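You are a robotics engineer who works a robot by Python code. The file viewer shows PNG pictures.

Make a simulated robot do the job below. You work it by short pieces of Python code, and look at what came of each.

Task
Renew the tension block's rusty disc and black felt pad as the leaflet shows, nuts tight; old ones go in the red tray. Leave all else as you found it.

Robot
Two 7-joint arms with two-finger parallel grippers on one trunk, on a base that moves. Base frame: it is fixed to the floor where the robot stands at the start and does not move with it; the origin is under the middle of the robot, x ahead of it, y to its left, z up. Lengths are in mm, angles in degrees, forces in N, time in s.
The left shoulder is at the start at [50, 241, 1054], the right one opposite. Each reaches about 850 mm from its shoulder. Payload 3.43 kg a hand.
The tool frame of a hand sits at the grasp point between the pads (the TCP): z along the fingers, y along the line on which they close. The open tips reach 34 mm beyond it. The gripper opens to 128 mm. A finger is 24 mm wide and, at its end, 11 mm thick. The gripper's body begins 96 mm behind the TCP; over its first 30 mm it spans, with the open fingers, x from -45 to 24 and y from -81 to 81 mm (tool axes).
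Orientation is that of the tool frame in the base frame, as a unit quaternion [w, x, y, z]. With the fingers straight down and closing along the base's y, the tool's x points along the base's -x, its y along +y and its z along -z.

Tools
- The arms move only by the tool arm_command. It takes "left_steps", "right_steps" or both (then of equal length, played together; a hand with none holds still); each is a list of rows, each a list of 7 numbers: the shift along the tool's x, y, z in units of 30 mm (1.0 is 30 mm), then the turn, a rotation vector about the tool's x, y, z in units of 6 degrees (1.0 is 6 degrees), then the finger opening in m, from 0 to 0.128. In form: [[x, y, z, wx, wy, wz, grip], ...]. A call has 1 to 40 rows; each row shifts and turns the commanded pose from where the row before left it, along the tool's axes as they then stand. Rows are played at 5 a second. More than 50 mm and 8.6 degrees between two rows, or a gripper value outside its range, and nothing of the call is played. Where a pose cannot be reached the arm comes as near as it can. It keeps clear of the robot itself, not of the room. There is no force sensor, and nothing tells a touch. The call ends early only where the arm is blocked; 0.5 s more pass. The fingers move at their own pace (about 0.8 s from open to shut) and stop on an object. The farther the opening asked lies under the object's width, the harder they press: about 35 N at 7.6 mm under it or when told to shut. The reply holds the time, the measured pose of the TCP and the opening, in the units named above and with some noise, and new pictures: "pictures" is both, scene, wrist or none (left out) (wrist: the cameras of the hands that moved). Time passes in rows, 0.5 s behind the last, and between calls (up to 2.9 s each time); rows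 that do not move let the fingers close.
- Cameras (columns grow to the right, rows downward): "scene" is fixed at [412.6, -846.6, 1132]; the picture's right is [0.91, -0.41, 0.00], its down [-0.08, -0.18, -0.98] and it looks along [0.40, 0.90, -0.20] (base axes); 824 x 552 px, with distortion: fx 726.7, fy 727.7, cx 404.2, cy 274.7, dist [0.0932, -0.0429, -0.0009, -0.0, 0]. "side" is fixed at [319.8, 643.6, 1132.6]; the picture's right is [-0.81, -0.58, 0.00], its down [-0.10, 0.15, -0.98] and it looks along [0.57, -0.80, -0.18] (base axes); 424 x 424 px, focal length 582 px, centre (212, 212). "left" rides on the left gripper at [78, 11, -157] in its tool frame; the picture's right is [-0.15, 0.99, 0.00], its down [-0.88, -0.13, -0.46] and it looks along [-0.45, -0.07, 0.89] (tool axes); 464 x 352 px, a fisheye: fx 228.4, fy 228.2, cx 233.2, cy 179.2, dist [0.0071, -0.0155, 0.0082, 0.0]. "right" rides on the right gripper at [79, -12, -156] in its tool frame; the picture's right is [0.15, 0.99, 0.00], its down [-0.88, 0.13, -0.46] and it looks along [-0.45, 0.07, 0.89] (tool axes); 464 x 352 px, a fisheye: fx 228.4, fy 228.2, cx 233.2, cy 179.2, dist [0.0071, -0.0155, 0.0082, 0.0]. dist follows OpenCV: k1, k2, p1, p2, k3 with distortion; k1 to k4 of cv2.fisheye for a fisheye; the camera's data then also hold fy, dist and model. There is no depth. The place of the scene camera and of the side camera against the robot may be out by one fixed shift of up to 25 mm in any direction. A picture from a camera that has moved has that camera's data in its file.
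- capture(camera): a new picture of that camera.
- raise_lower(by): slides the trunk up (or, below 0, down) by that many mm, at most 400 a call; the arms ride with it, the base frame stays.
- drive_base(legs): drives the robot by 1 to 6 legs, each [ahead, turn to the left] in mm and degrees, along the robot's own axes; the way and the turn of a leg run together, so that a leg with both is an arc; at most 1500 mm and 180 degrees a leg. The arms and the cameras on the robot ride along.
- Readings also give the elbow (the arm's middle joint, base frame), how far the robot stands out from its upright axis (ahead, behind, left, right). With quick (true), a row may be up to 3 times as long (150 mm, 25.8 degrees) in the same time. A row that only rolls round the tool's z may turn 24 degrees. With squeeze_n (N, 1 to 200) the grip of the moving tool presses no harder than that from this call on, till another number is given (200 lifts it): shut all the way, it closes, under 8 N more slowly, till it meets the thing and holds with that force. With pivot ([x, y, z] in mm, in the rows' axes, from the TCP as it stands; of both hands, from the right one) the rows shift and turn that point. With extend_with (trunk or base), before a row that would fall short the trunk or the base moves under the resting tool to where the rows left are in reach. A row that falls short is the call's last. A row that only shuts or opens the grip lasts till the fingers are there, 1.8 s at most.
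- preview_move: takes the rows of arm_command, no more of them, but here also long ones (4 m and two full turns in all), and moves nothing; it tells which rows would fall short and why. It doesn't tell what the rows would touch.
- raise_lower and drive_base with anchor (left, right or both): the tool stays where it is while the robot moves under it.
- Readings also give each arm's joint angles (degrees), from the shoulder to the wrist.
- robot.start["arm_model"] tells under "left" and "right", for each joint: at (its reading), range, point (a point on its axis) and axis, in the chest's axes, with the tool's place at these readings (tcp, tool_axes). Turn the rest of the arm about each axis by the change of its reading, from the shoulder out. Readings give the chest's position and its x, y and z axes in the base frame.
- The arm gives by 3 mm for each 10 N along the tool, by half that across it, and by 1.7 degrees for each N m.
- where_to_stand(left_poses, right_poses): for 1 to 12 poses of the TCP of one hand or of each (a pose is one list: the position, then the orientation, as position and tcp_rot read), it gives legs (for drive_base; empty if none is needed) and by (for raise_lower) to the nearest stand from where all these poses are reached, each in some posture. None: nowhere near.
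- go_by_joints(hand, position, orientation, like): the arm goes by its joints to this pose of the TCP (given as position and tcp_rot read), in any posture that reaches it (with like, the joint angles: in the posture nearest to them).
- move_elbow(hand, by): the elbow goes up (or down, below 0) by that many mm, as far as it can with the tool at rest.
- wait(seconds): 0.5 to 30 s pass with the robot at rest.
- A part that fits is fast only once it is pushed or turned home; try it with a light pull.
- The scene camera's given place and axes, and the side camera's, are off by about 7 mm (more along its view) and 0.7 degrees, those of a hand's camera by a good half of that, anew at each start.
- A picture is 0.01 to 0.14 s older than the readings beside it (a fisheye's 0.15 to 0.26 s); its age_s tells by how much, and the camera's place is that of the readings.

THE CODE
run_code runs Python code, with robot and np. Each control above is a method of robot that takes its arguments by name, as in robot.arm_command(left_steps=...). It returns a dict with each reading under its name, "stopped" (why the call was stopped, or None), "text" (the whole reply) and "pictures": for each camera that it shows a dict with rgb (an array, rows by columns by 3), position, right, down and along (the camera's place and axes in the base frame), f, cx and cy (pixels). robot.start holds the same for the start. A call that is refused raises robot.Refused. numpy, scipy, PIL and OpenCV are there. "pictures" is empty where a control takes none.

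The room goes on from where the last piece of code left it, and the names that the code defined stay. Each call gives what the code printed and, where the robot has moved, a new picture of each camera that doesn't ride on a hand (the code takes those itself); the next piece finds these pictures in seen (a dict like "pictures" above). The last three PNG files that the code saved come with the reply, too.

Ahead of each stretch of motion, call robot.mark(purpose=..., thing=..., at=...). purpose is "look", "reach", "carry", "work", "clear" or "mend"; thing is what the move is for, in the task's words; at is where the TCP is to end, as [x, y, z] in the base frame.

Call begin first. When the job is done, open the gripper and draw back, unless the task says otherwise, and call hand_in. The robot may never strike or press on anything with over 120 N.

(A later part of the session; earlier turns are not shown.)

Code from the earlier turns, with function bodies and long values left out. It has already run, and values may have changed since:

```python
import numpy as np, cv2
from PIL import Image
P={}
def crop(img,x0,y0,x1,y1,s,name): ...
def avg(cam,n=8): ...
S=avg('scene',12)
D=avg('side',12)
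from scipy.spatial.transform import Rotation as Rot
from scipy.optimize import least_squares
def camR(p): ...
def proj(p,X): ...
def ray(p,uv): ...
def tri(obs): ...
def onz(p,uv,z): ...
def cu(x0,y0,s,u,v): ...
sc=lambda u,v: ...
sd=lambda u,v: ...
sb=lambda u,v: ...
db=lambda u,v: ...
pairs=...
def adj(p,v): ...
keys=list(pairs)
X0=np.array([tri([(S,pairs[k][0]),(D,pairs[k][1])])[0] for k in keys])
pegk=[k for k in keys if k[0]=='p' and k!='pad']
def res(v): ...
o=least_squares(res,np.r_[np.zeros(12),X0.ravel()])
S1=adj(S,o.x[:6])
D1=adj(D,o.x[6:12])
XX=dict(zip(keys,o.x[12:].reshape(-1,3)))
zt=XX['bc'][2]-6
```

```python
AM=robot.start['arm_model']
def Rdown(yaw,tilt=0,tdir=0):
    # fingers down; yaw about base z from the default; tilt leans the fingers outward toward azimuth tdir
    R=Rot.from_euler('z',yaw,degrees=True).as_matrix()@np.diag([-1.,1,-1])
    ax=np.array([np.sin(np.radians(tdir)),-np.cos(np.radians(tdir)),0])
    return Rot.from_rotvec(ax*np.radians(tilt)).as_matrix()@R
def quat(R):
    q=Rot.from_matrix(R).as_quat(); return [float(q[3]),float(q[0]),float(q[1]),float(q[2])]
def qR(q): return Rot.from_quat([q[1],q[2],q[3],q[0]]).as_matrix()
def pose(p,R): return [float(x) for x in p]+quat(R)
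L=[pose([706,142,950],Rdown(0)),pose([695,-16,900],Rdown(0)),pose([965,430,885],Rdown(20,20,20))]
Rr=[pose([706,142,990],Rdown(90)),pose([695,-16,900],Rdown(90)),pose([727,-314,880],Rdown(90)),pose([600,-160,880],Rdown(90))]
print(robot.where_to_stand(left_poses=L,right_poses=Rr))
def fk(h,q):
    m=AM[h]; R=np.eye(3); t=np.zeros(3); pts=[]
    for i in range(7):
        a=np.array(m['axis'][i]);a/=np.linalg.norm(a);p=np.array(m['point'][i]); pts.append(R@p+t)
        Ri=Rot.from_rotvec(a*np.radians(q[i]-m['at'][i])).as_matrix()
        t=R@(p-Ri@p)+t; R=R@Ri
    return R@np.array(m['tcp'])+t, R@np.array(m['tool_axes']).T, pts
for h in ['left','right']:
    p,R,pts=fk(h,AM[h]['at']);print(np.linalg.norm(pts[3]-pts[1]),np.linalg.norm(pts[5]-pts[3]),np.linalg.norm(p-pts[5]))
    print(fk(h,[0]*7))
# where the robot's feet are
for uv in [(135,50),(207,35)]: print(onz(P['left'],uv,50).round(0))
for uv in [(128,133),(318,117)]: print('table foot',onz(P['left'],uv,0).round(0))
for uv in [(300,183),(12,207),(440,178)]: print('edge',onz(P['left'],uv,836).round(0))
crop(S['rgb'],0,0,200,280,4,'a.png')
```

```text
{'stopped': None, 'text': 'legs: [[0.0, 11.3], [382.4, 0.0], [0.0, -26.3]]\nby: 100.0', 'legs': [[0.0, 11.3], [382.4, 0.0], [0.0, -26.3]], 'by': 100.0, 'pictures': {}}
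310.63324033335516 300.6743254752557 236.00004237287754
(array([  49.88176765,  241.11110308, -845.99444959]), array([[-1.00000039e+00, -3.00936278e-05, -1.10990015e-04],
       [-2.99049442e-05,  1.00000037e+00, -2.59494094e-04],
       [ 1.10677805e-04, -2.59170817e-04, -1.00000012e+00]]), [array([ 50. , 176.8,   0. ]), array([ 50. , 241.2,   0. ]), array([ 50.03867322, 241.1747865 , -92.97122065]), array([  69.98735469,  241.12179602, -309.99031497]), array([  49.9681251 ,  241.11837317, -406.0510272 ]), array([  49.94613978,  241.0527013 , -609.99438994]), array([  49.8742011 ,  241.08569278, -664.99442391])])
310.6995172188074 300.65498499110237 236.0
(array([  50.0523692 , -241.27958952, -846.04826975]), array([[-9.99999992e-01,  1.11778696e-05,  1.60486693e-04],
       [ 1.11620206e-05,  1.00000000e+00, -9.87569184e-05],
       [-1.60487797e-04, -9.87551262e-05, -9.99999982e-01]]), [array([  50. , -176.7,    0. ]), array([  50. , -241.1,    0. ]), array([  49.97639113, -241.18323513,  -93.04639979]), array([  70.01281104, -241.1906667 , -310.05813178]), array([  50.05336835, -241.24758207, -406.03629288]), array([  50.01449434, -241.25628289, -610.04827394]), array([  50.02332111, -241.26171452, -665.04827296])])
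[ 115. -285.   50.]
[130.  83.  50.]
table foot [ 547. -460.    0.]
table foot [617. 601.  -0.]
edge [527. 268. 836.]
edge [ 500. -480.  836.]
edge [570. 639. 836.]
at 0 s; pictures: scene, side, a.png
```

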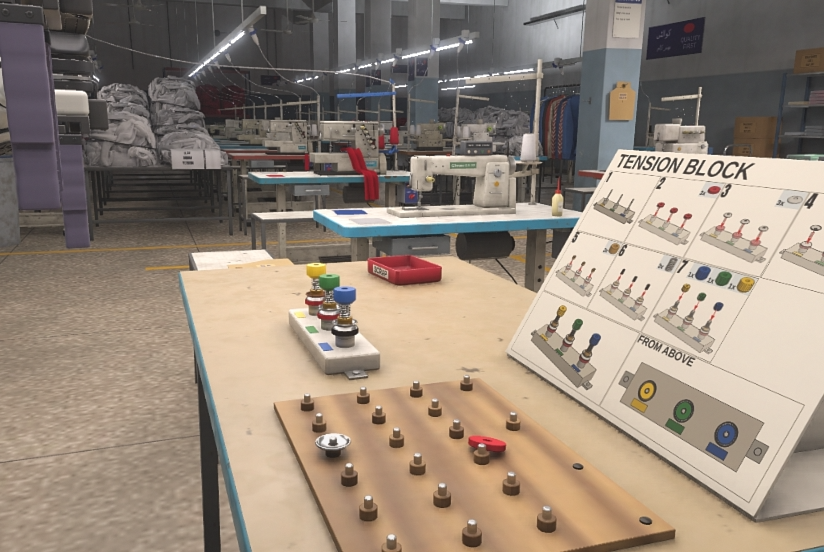

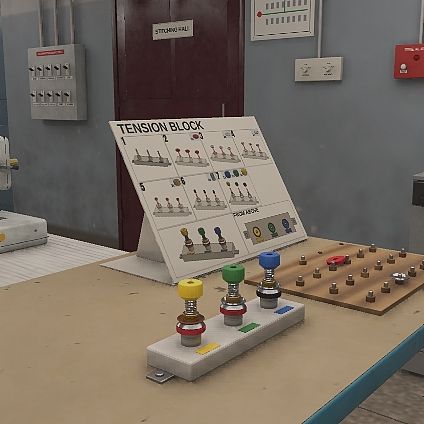

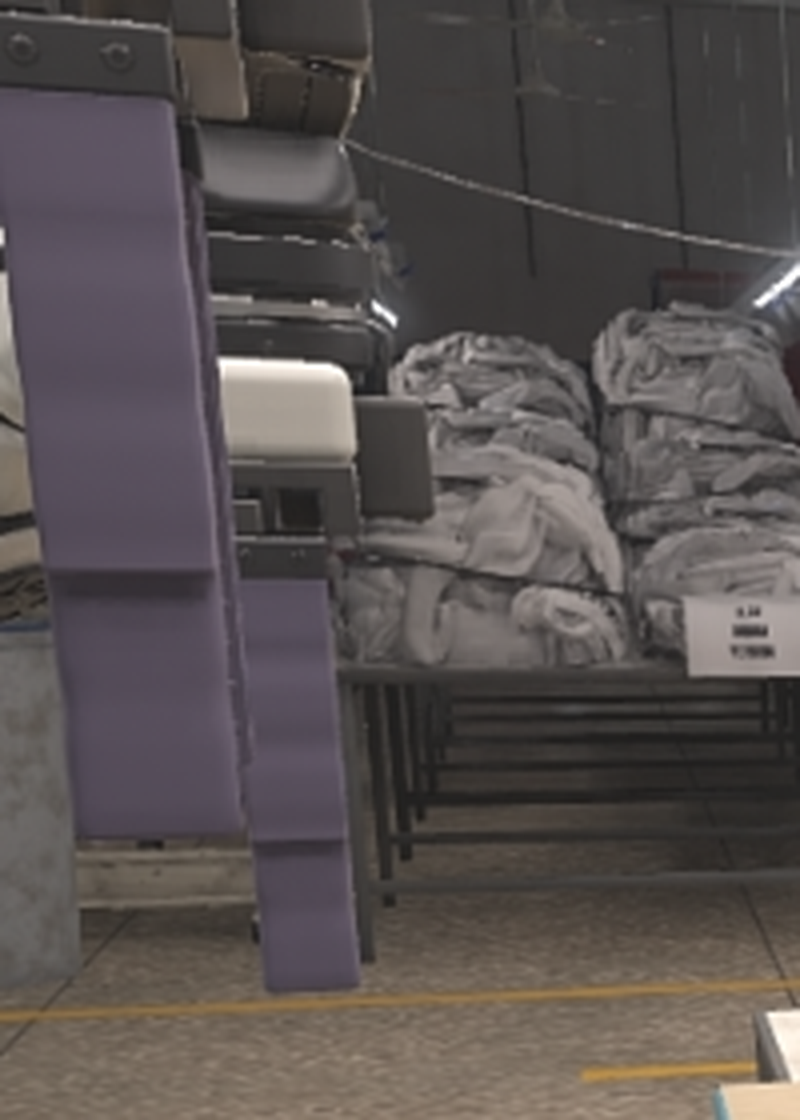

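```python
def ik(h,p,R,chest,q0,w=0.02):
    lo,hi=np.array(AM[h]['range']).T
    def f(q):
        a,B,_=fk(h,q); return np.r_[a+chest-p,Rot.from_matrix(B@R.T).as_rotvec()*300,(q-q0)*w]
    o=least_squares(f,np.clip(q0,lo+1,hi-1),bounds=(lo,hi)); a,B,pts=fk(h,o.x)
    return o.x,np.linalg.norm(o.fun[:6]),pts[3]+chest
for dx,up in [(260,120),(300,120),(300,170)]:
    ch=np.array([dx,0,1053+up]); print('---',dx,up)
    for n,p in dict(y=[706,142,950],yh=[706,142,1000],b=[695,-16,905],p00=[605,-159,885],p20=[724,-168,885],pad=[727,-314,880],disc=[597,-268,885]).items():
        for yaw in (90,):
            q,e,el=ik('right',np.array(p),Rdown(yaw),ch,np.array([100,40,-80,90,-57,100,-30.]))
            print('R',n,yaw,q.round(0),round(e,1),el.round(0))
    for n,p,R in [('y',[706,142,915],Rdown(-90)),('b',[695,-16,905],Rdown(-90)),('y0',[706,142,915],Rdown(0)),('tray',[960,425,880],Rdown(-74,20,16))]:
        q,e,el=ik('left',np.array(p),R,ch,np.array([90,37,-70,90,-70,100,-60.]))
        print('L',n,q.round(0),round(e,1),el.round(0))
```

```text
--- 260 120
R y 90 [ 109.  -19. -116.   59.  -57.   74.  159.] 0.0 [ 585. -124. 1258.]
R yh 90 [ 115.  -19. -115.   57.  -51.   78.  157.] 0.0 [ 574. -123. 1287.]
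R b 90 [ 91.  15. -97.  93. -89.  83. 168.] 0.0 [ 614. -303. 1177.]
R p00 90 [  75.   46.  -85.  126. -101.   92.  170.] 0.0 [ 532. -451. 1116.]
R p20 90 [ 84.  39. -92. 100. -95.  85. 151.] 0.0 [ 562. -420. 1146.]
R pad 90 [ 84.  58. -93.  99. -94.  83. 131.] 0.0 [ 489. -494. 1154.]
R disc 90 [ 79.  69. -90. 130. -99.  85. 152.] 0.0 [ 439. -523. 1149.]
L y [ 127.   18. -142.  121.  -90.   42. -172.] 84.9 [ 560.  324. 1338.]
L b [ 100.    9. -107.  101.  -90.   73. -172.] 56.9 [ 616.  269. 1221.]
L y0 [  83.   37.  -86.  104.  -95.   92. -113.] 0.0 [ 569.  410. 1144.]
L tray [ 105.   38. -147.   80. -125.   30. -172.] 130.0 [ 556.  424. 1223.]
--- 300 120
R y 90 [ 123.  -23. -128.   70.  -37.   62.  158.] 0.0 [ 592. -105. 1313.]
R yh 90 [ 127.  -21. -124.   69.  -35.   68.  157.] 0.0 [ 583. -114. 1335.]
R b 90 [ 135.  -12. -147.  102.  -26.   36.  144.] 0.0 [ 575. -165. 1373.]
R p00 90 [  54.   44.  -64.  134. -109.  107.  172.] 0.0 [ 546. -443. 1041.]
R p20 90 [ 81.  43. -89. 110. -98.  88. 157.] 0.0 [ 589. -436. 1136.]
R pad 90 [ 83.  64. -92. 109. -96.  83. 135.] 0.0 [ 503. -511. 1153.]
R disc 90 [  78.   73.  -90.  138. -101.   85.  156.] 0.0 [ 457. -532. 1151.]
L y [ 123.   24. -135.  126.  -90.   51. -172.] 66.9 [ 600.  353. 1319.]
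L b [  97.   10. -103.  104.  -90.   77. -172.] 34.2 [ 657.  274. 1207.]
L y0 [  82.   40.  -85.  113.  -95.   92. -107.] 0.0 [ 600.  423. 1141.]
L tray [ 108.   42. -147.   87. -125.   34. -172.] 117.9 [ 582.  439. 1230.]
--- 300 170
R y 90 [ 114.  -23. -128.   69.  -46.   59.  162.] 0.0 [ 610. -105. 1327.]
R yh 90 [ 123.  -23. -128.   70.  -37.   62.  158.] 0.0 [ 592. -105. 1363.]
R b 90 [ 126.  -12. -147.  101.  -39.   33.  154.] 0.0 [ 605. -168. 1384.]
R p00 90 [  56.   46.  -77.  132. -115.   96.  171.] 0.0 [ 541. -452. 1099.]
R p20 90 [  71.   42.  -85.  107. -106.   87.  155.] 0.0 [ 582. -432. 1143.]
R pad 90 [  75.   62.  -91.  106. -101.   78.  135.] 0.0 [ 506. -507. 1181.]
R disc 90 [  67.   71.  -90.  135. -110.   80.  156.] 0.0 [ 458. -529. 1178.]
L y [ 123.   15. -147.  122.  -92.   36. -172.] 52.6 [ 612.  309. 1376.]
L b [  99.    6. -115.  102.  -90.   65. -172.] 30.7 [ 658.  257. 1264.]
L y0 [  79.   39.  -90.  111. -101.   87. -107.] 0.0 [ 598.  422. 1173.]
L tray [ 101.   40. -147.   81. -127.   29. -172.] 105.5 [ 592.  433. 1255.]
at 0 s; pictures: none, as the robot has not moved
```

```python
robot.mark(purpose='reach',thing='tension block',at=[661,-145,1231])
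r=robot.raise_lower(by=120); print(r['text'])
r=robot.drive_base(legs=[[139.3,25],[139.3,-25]]); print(r['text'])
last=r
Lp=avg('left',4);Rp=avg('right',4)
Image.fromarray(np.hstack([Lp['rgb'],Rp['rgb']])).resize((464*4,352*2),Image.LANCZOS).save('b.png')
```

```text
clock: 2.0
left_position: [407.6, 168.3, 1142.4]
left_tcp_rot: [0.0, -0.001, 1.0, -0.001]
left_finger_gap: 128.1
left_joint angles: [104.5, 37.5, -70.0, 101.4, -71.5, 115.2, -109.8]
left_elbow: [296.6, 415.6, 1242.3]
right_position: [389.6, -205.3, 1230.5]
right_tcp_rot: [0.0, 0.0, 1.0, 0.0]
right_finger_gap: 127.6
right_joint angles: [128.6, 40.8, -87.1, 92.8, -57.0, 115.0, -119.7]
right_elbow: [242.7, -428.4, 1328.8]
trunk travel left (down, up): [-345.0, 56.0]
robot x, y, heading: [1.6, -2.0, -0.2]
stands out: [452.0, 280.0, 484.0, 492.0]
chest position: [0.1, 0.3, 1175.2]
chest axes: [[1.0, 0.0, -0.0002], [0.0, 1.0, 0.0], [0.0002, 0.0, 1.0]]
clock: 5.3
left_position: [671.3, 232.0, 1142.7]
left_tcp_rot: [0.001, -0.005, 1.0, 0.0]
left_finger_gap: 128.1
left_joint angles: [104.5, 37.4, -69.9, 101.3, -71.4, 115.2, -109.7]
left_elbow: [563.1, 474.9, 1247.5]
right_position: [660.3, -140.9, 1231.3]
right_tcp_rot: [0.0, -0.005, 1.0, 0.0]
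right_finger_gap: 127.6
right_joint angles: [128.6, 40.8, -87.0, 92.7, -57.0, 115.2, -119.7]
right_elbow: [512.2, -369.6, 1331.4]
trunk travel left (down, up): [-346.0, 55.0]
robot x, y, heading: [267.4, 60.5, 0.5]
stands out: [452.0, 280.0, 483.0, 492.0]
chest position: [266.2, 58.9, 1174.4]
chest axes: [[1.0, 0.0089, -0.0004], [-0.0089, 1.0, 0.0001], [0.0004, -0.0001, 1.0]]
at 5 s; pictures: scene, side, b.png
```

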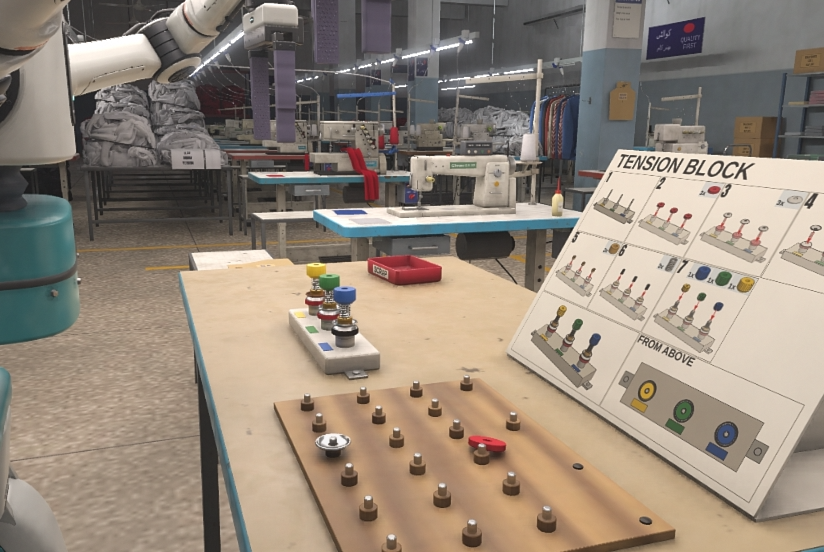

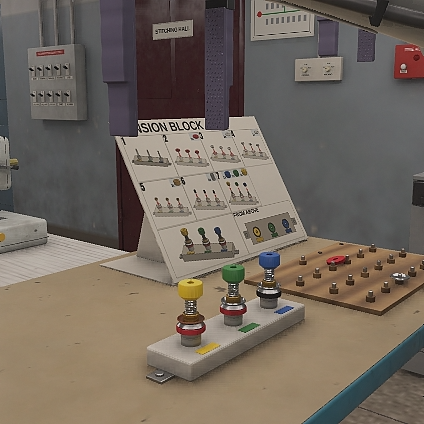

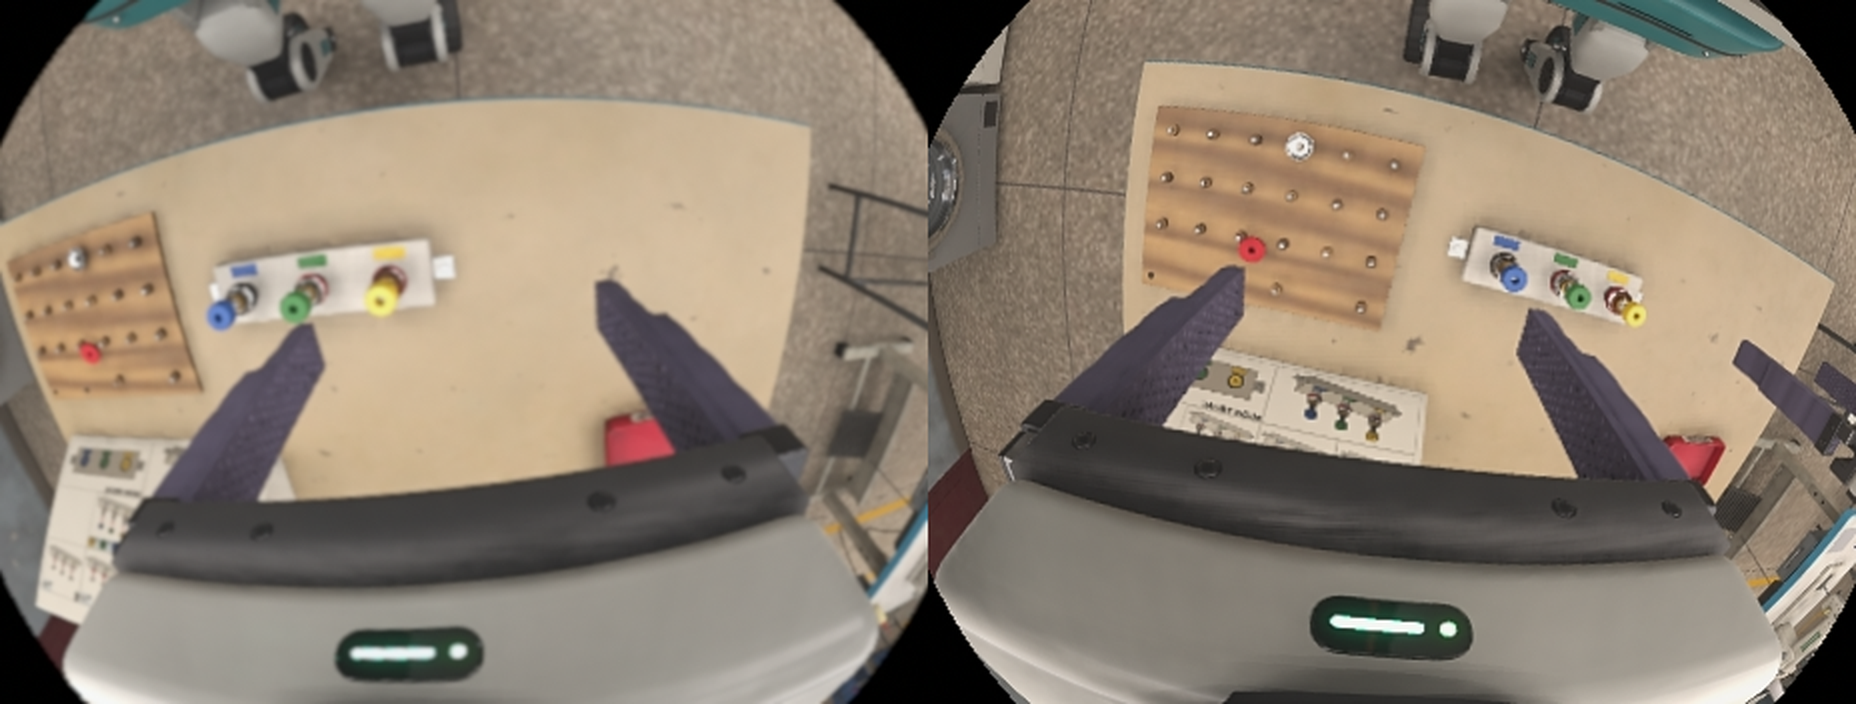

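```python
from PIL import ImageDraw
for i in range(4):
    r=robot.capture(camera='right'); p=r['pictures']['right']; print(list(r.keys()),p['position'],p['along'],p['right'])
def view(p,box,s,pts=None,name=None,col=(0,255,255),grid=False):
    x0,y0,x1,y1=[int(round(b)) for b in box]; H,W=p['rgb'].shape[:2]
    im=Image.fromarray(p['rgb']).crop((x0,y0,x1,y1)).resize(((x1-x0)*s,(y1-y0)*s),Image.BICUBIC); d=ImageDraw.Draw(im)
    if pts is not None and len(pts):
        for u,v in proj(p,pts):
            a=(u-x0+.5)*s-.5;b=(v-y0+.5)*s-.5; d.ellipse([a-1.5,b-1.5,a+1.5,b+1.5],fill=col)
    if name: im.save(name)
    return im
allp=np.array(list(XX.values()))
view(Rp,(100,40,380,180),6,allp,'a.png'); view(Lp,(0,95,240,205),7,allp,'b.png')
S2=avg('scene',6);D2=avg('side',6)
def hs(ims,name):
    W=sum(i.width for i in ims);H=max(i.height for i in ims);o=Image.new('RGB',(W,H));x=0
    for i in ims:o.paste(i,(x,0));x+=i.width
    o.save(name)
hs([view(S2,(240,0,400,160),5),view(D2,(90,0,390,160),4)],'c.png')
```

```text
['stopped', 'text', 'taken', 'pictures'] [ 579.4 -153.8 1387.7] [ 0.4495  0.0702 -0.8905] [-1.555e-01  9.878e-01 -5.000e-04]
['stopped', 'text', 'taken', 'pictures'] [ 579.4 -153.8 1387.7] [ 0.4495  0.0702 -0.8905] [-1.555e-01  9.878e-01 -5.000e-04]
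['stopped', 'text', 'taken', 'pictures'] [ 579.4 -153.8 1387.7] [ 0.4495  0.0702 -0.8905] [-1.555e-01  9.878e-01 -5.000e-04]
['stopped', 'text', 'taken', 'pictures'] [ 579.4 -153.8 1387.7] [ 0.4495  0.0702 -0.8905] [-1.555e-01  9.878e-01 -5.000e-04]
at 5 s; pictures: a.png, b.png, c.png
```

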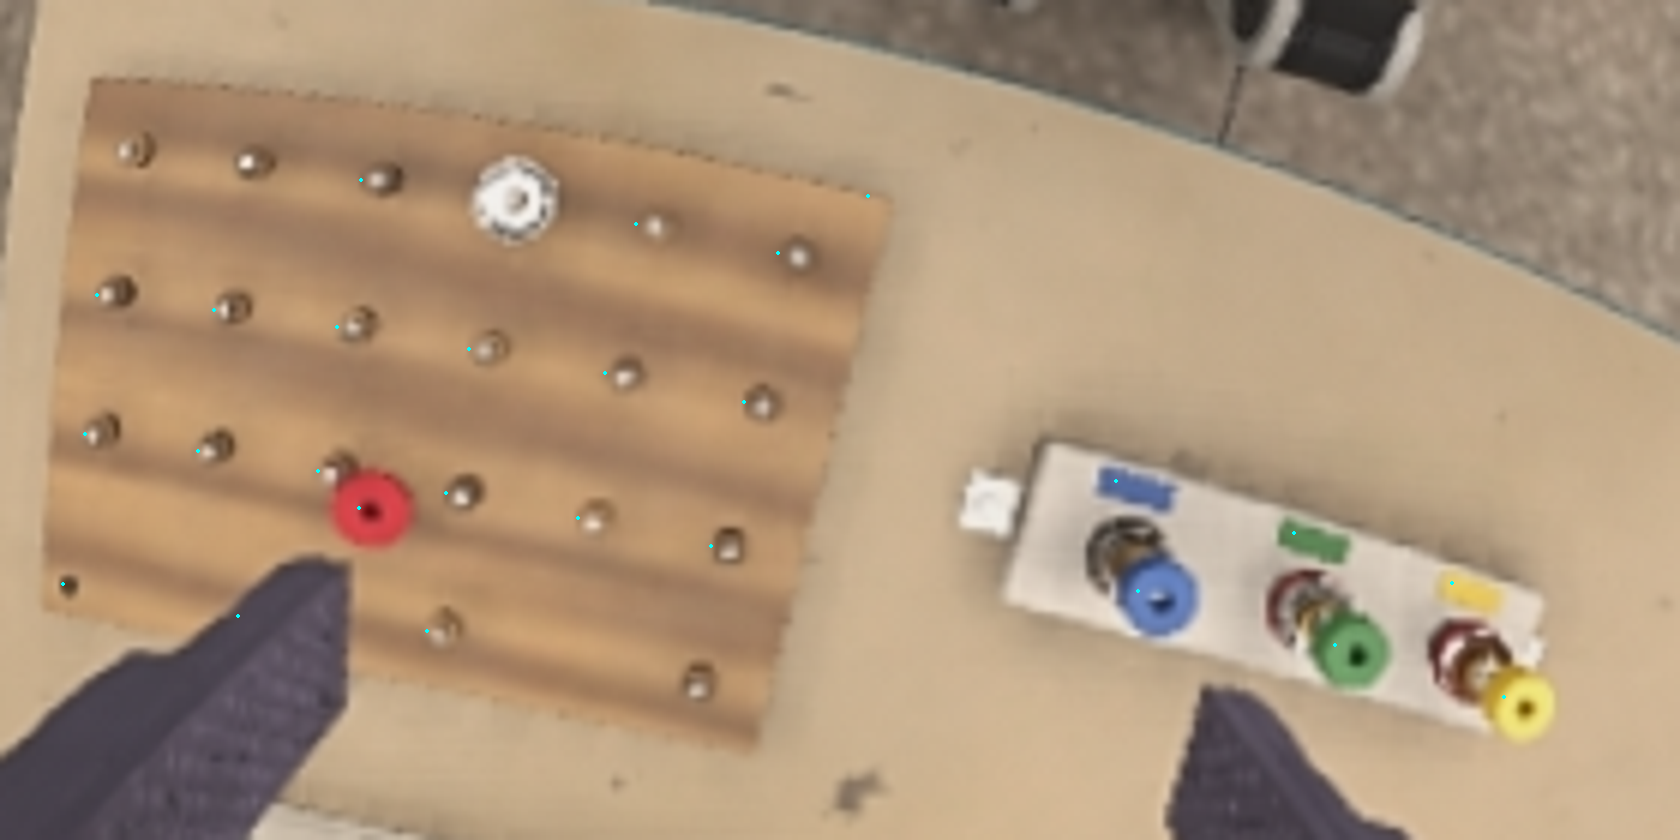

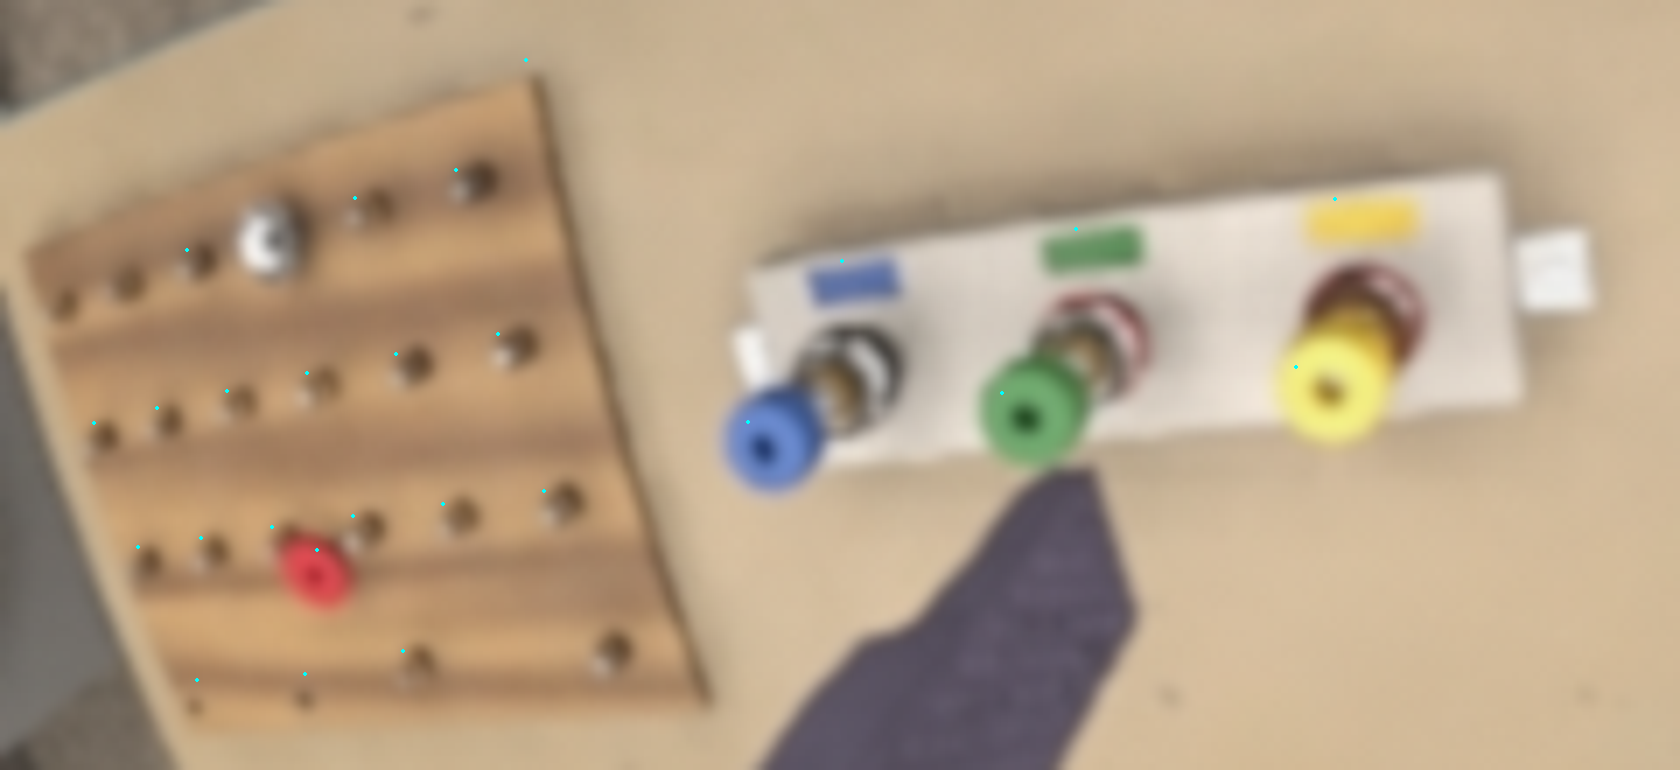

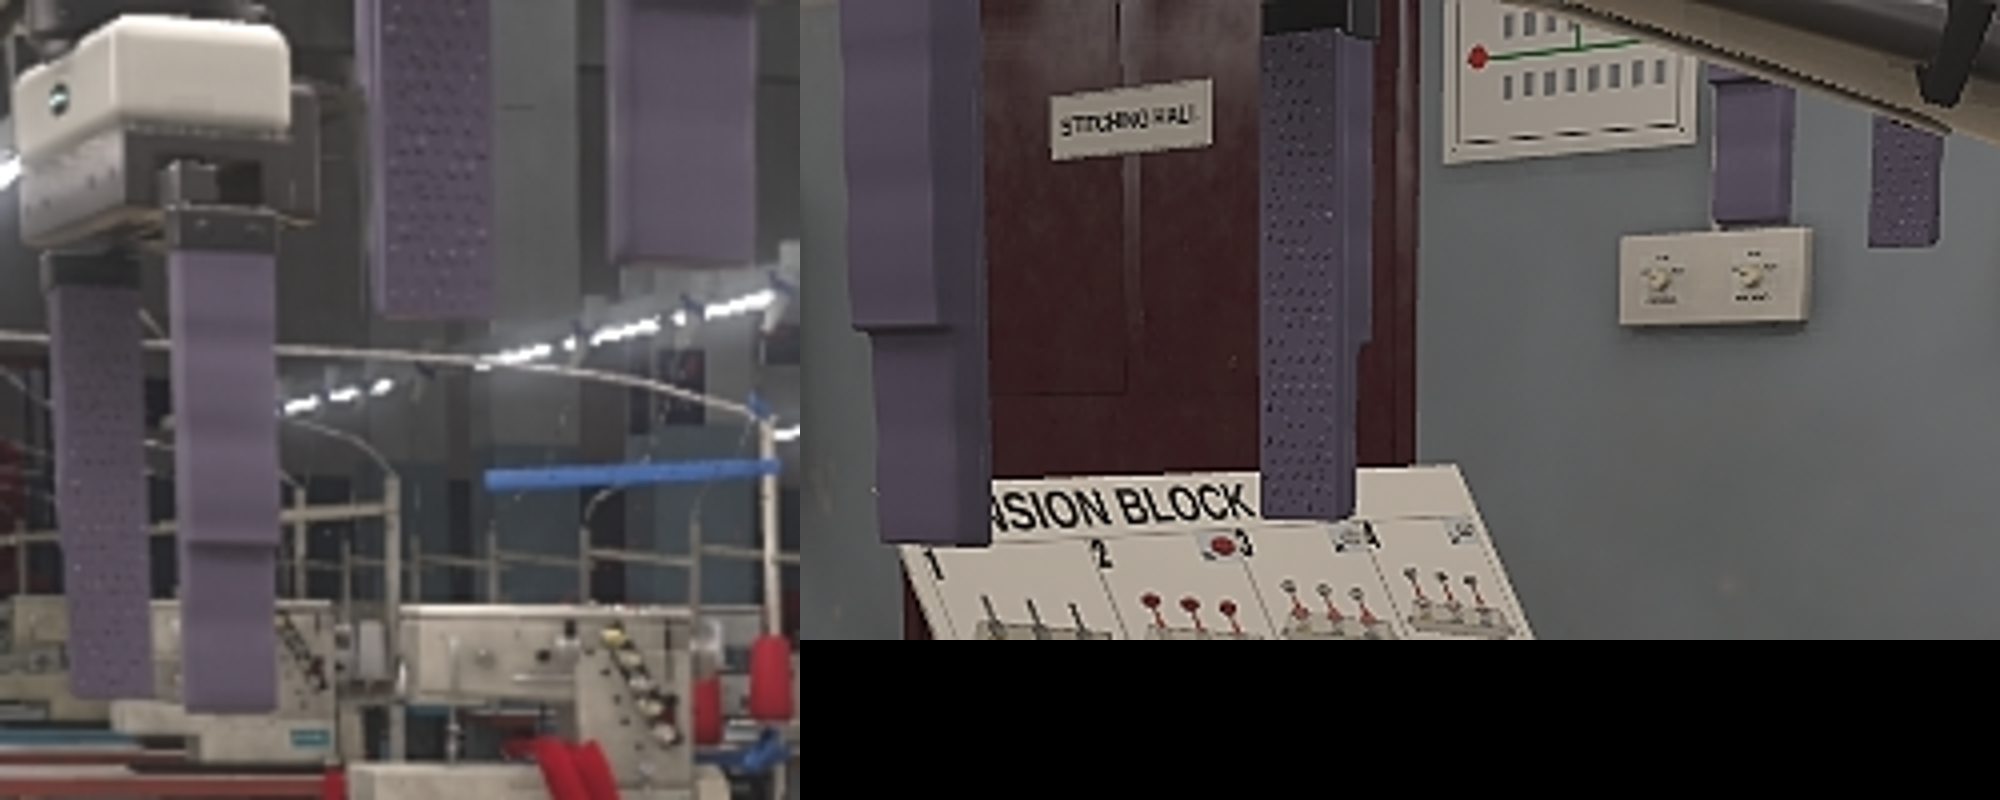

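```python
CMD={h:dict(p=np.array(last[h+'_position'],float),R=Rdown(0.52),g=0.128,yaw=0.52) for h in ['left','right']}
LOG=[]
def yawof(R):
    x=-R[:,0]; return np.degrees(np.arctan2(x[1],x[0]))
def mkrows(h,poses):
    p,R=CMD[h]['p'],CMD[h]['R']; rows=[]
    for q,Q,g in poses:
        d=R.T@(q-p)/30; w=np.degrees(Rot.from_matrix(R.T@Q).as_rotvec())/6
        rows.append([float(x) for x in np.r_[d,w,g]]); p,R=q,Q
    return rows
def plan(h,wps,v=40,w=8.2,n=None,blend=25,ease=True,vend=None):
    """wps: list of dict(p=,yaw=,tilt=,tdir=,g=). Smooth path through them; returns poses per row"""
    c=CMD[h]; cur=np.r_[c['p'],c['yaw'],c.get('tv',[0,0]),c['g']]; K=[cur]
    for wp in wps:
        k=K[-1].copy()
        if 'p' in wp:k[:3]=wp['p']
        if 'dz' in wp:k[2]+=wp['dz']
        if 'yaw' in wp:k[3]=wp['yaw']
        if 'tilt' in wp:k[4:6]=wp['tilt']*np.array([np.cos(np.radians(wp.get('tdir',0))),np.sin(np.radians(wp.get('tdir',0)))])
        if 'g' in wp:k[6]=wp['g']
        K.append(k)
    K=np.array(K); pts=[K[0]]
    for i in range(1,len(K)):
        a,b=K[i-1],K[i]
        if i<len(K)-1 and blend>0:
            cn=K[i+1]; l1=np.linalg.norm(b[:3]-a[:3]);l2=np.linalg.norm(cn[:3]-b[:3]); bl=wps[i-1].get('blend',blend)
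            e=b+(a-b)*min(.5,bl/max(l1,1e-6)); f=b+(cn-b)*min(.5,bl/max(l2,1e-6))
            for t in np.linspace(0,1,13): pts.append((1-t)**2*e+2*t*(1-t)*b+t*t*f)
        else: pts.append(b)
    pts=np.array(pts); dd=np.diff(pts,axis=0)
    cost=np.maximum(np.linalg.norm(dd[:,:3],axis=1)/v,np.linalg.norm(dd[:,3:6],axis=1)/w)+1e-9
    s=np.r_[0,np.cumsum(cost)]
    def prof(N):
        ww=np.ones(N)
        if ease and N>=3: ww[0]=.5;ww[-1]=.4
        if ease and N>=7: ww[0]=.35;ww[1]=.75;ww[-1]=.25;ww[-2]=.65
        return ww
    N=1
    while prof(N).sum()<s[-1]-1e-6:N+=1
    if n: N=max(N,n)
    ww=prof(N); t=np.cumsum(ww)/ww.sum()*s[-1]
    return np.array([np.interp(t,s,pts[:,j]) for j in range(7)]).T
def k2pose(k): return (k[:3].copy(),Rdown(k[3],np.hypot(k[4],k[5]),np.degrees(np.arctan2(k[5],k[4]))),float(k[6]))
def curk(h): c=CMD[h]; return np.r_[c['p'],c['yaw'],c.get('tv',[0,0]),c['g']]
def pad(ks):
    N=max(len(k) for k in ks.values()); return {h:np.vstack([k]+[k[-1:]]*(N-len(k))) for h,k in ks.items()}
def prev(**ks):
    ks=pad(ks); r=robot.preview_move(**{h+'_steps':mkrows(h,[k2pose(x) for x in k]) for h,k in ks.items()}); print({h:len(k) for h,k in ks.items()},r['text']); return r
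def report(r,hs_):
    for h in hs_:
        c=CMD[h]; m=np.array(r[h+'_position']); Q=qR(r[h+'_tcp_rot']); e=np.degrees(Rot.from_matrix(Q@c['R'].T).as_rotvec())
        print(h[0].upper(),'cmd',c['p'].round(1),'yaw',round(c['yaw'],1),'| meas-cmd',(m-c['p']).round(1),'rot',e.round(2),'gap',r[h+'_finger_gap'],'q',np.round(r[h+'_joint angles']).astype(int).tolist(),'chest z',r['chest position'][2])
def go(kw=None,**ks):
    global last
    ks=pad(ks); N=len(next(iter(ks.values())))
    for a in range(0,N,40):
        part={h:k[a:a+40] for h,k in ks.items()}
        r=robot.arm_command(**{h+'_steps':mkrows(h,[k2pose(x) for x in k]) for h,k in part.items()},**(kw or {}))
        for h,k in part.items():
            p,R,g=k2pose(k[-1]); CMD[h]=dict(p=p,R=R,g=g,yaw=k[-1][3],tv=k[-1][4:6].copy())
        last=r; LOG.append(({h:dict(CMD[h]) for h in CMD},{k:v for k,v in r.items() if k!='pictures'}))
        extra=[l for l in r['text'].split('\n') if l.split(':')[0] not in r]
        if r['stopped'] or extra: print('!!',r['stopped'],extra)
        report(r,ks)
        if r['stopped']: raise RuntimeError('stopped')
    return r
kl=plan('left',[dict(p=[700,440,1120],yaw=90,g=0.05)])
kr=plan('right',[dict(p=[695,-20,1060],yaw=-90,g=0.05)])
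prev(left=kl,right=kr)
kr2=plan('right',[dict(p=[695,-20,1060],yaw=-90,g=0.05),dict(p=[711,150,1010],yaw=-265)])
prev(left=kl,right=kr2)
```

```text
{'left': 14, 'right': 14} every row is in reach
{'left': 35, 'right': 35} every row is in reach
at 5 s; pictures: scene, side
```

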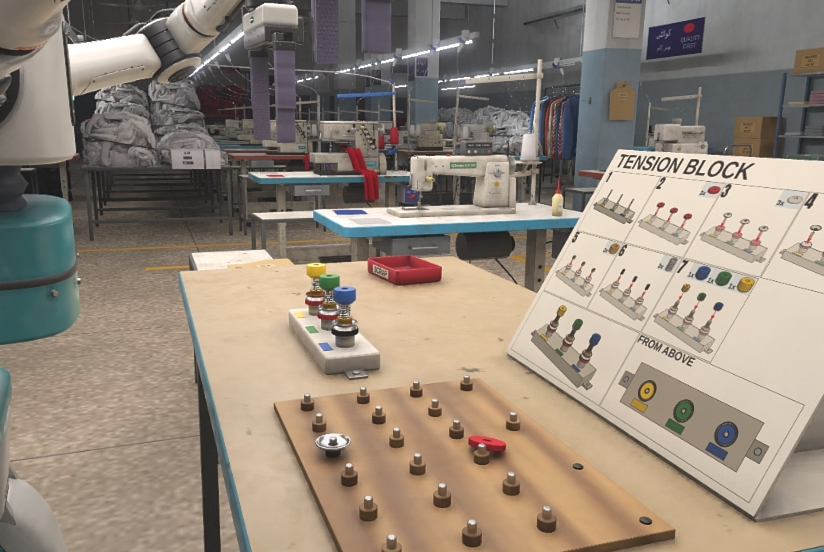

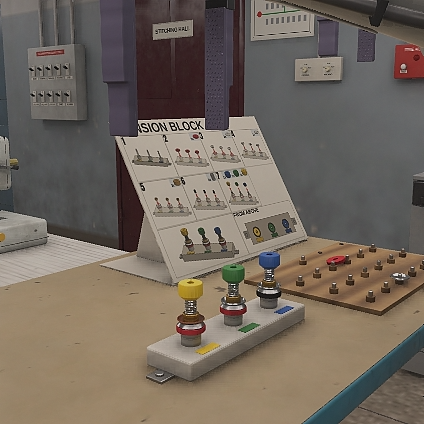

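```python
OBS={}
def snap(name,cams=('scene','side','right'),n=4):
    o={c:avg(c,n) for c in cams}; o['cmd']={h:dict(CMD[h]) for h in CMD}; o['read']={k:v for k,v in last.items() if k!='pictures'}; OBS[name]=o; return o
OBS['o0']=dict(scene=S2,side=D2,right=Rp,left=Lp,cmd={h:dict(CMD[h]) for h in CMD},read=last)
robot.mark(purpose='reach',thing='yellow nut',at=[711,150,1010])
kl=plan('left',[dict(p=[700,440,1120],yaw=90,g=0.05)])
kr=plan('right',[dict(p=[690,-20,1080],yaw=-85,g=0.05)])
go(left=kl,right=kr)
o=snap('o1',('scene','side','right','left'))
view(o['right'],(0,0,464,352),3,allp+[5,8,0],'a.png')
view(o['left'],(0,0,464,352),3,allp+[5,8,0],'b.png')
```

```text
L cmd [ 700.  440. 1120.] yaw 90.0 | meas-cmd [-0.1 -0.3  1. ] rot [ 0.16 -0.16  0.16] gap 49.9 q [122, 63, -98, 93, -74, 109, -58] chest z 1173.0
R cmd [ 690.  -20. 1080.] yaw -85.0 | meas-cmd [-1.4 -0.5 -0.4] rot [-0.08  0.08  0.03] gap 50.7 q [131, 22, -116, 99, -53, 79, -31] chest z 1173.0
at 9 s; pictures: scene, side, a.png, b.png
```

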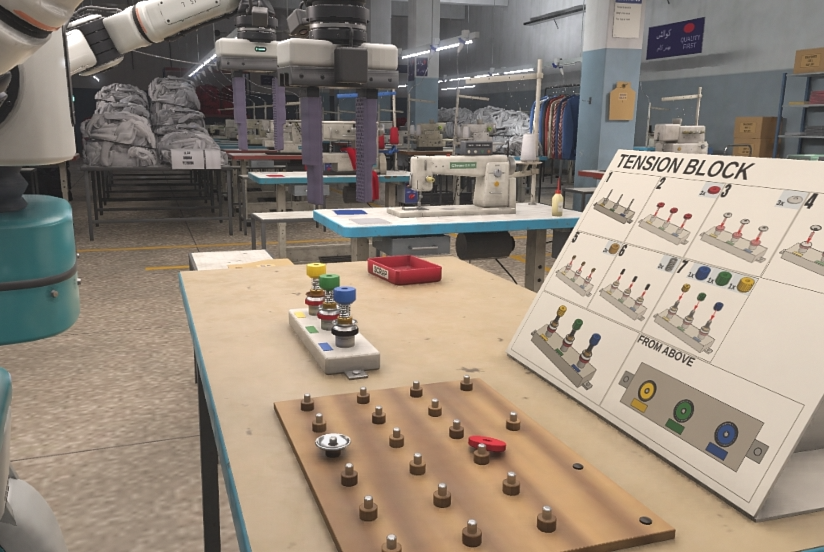

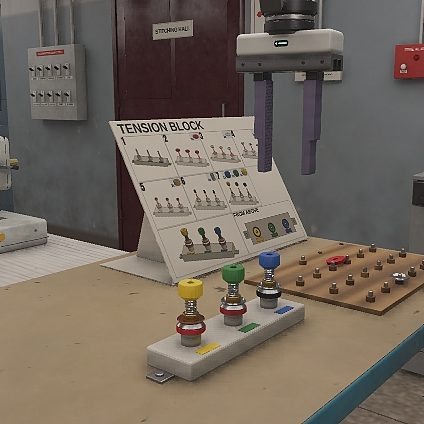

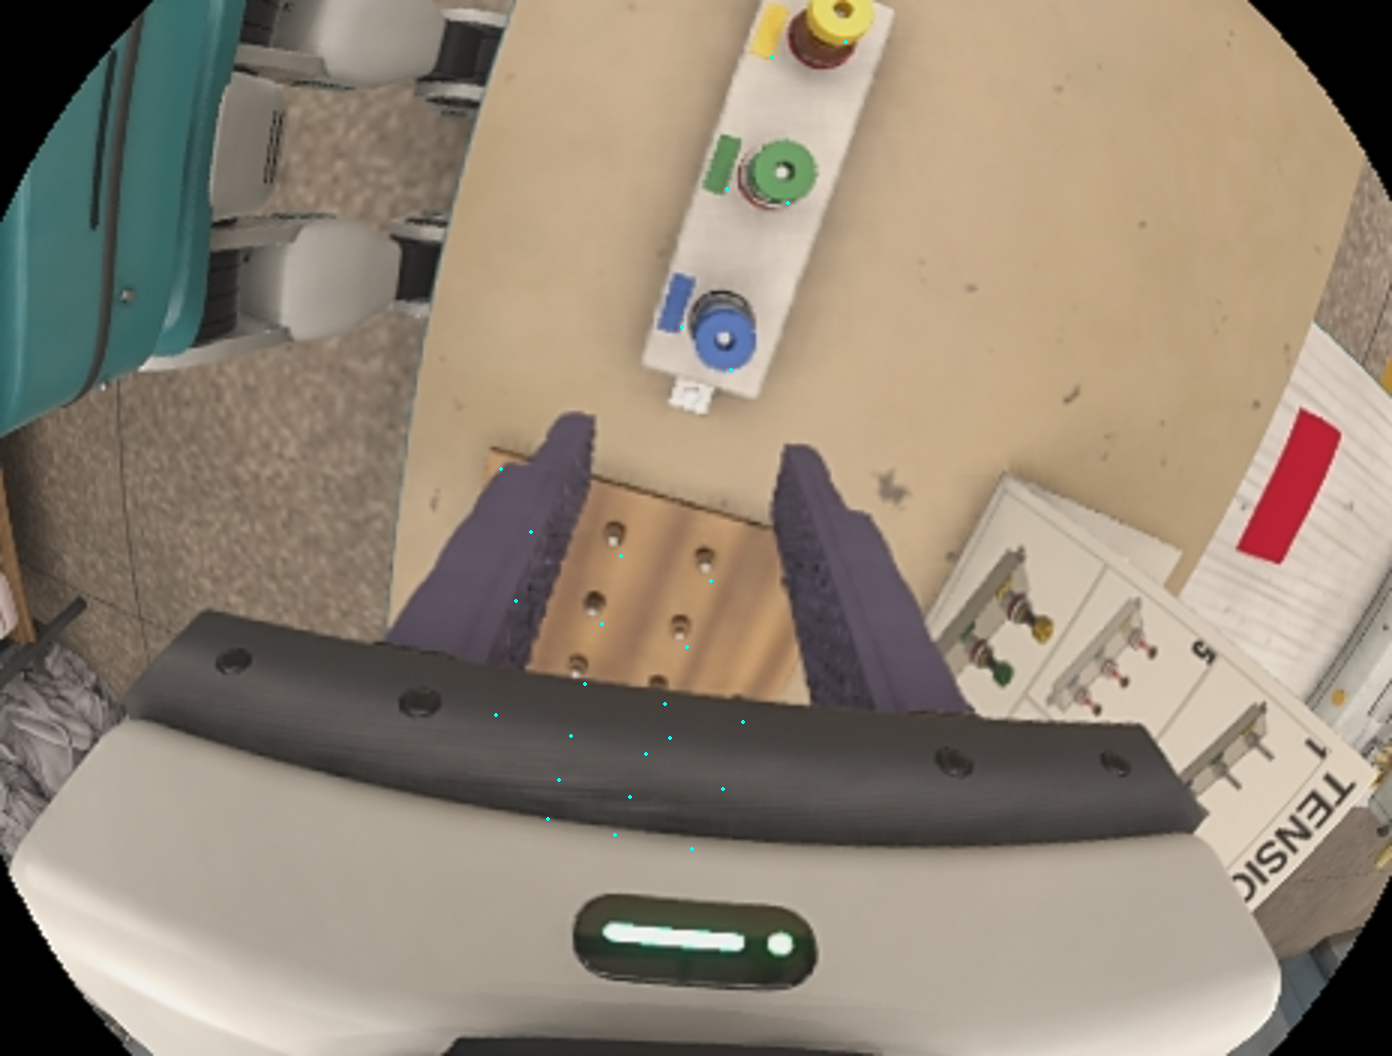

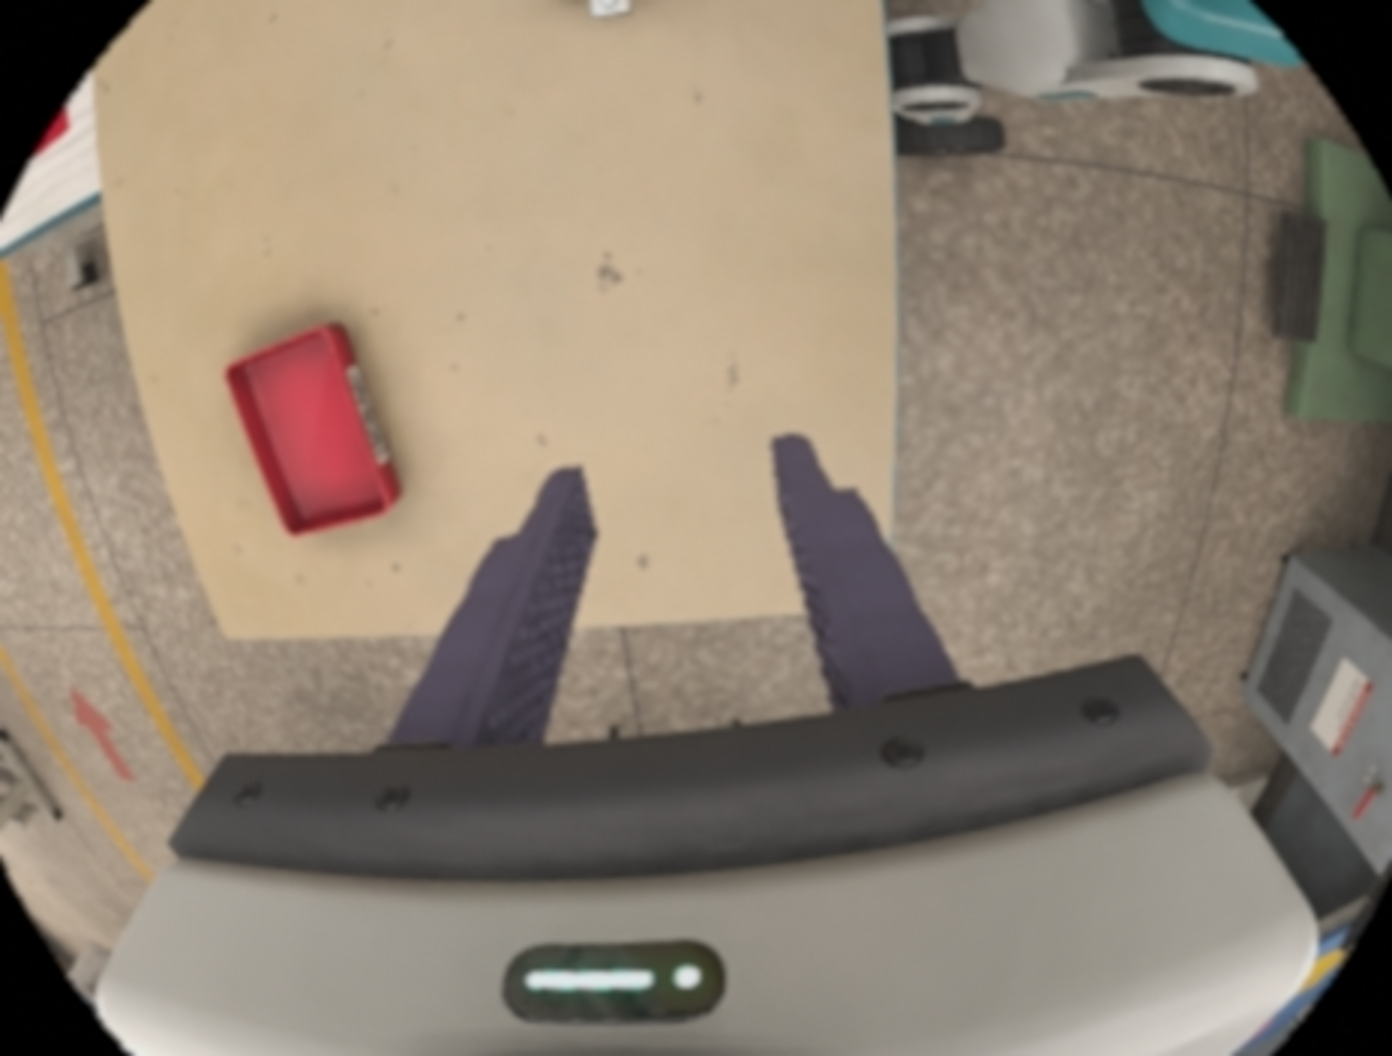

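```python
def withrgb(cam,p): q=dict(cam); q['rgb']=p['rgb']; return q
def tips(c,gap=None):
    g=(gap if gap is not None else c['g']*1000)/2
    return np.array([c['p']+c['R']@[x,s*(g+t),34] for s in(-1,1) for t in (0,11) for x in(-12,12)])
c=o['cmd']['right']
hs([view(withrgb(S1,o['scene']),(295,160,385,220),10,tips(c,50.5)),view(withrgb(D1,o['side']),(245,135,330,195),10,tips(c,50.5))],'a.png')
hs([view(o['right'],(200,0,310,145),8),view(o['right'],(170,125,290,225),8)],'b.png')
```

```text
at 9 s; pictures: a.png, b.png
```

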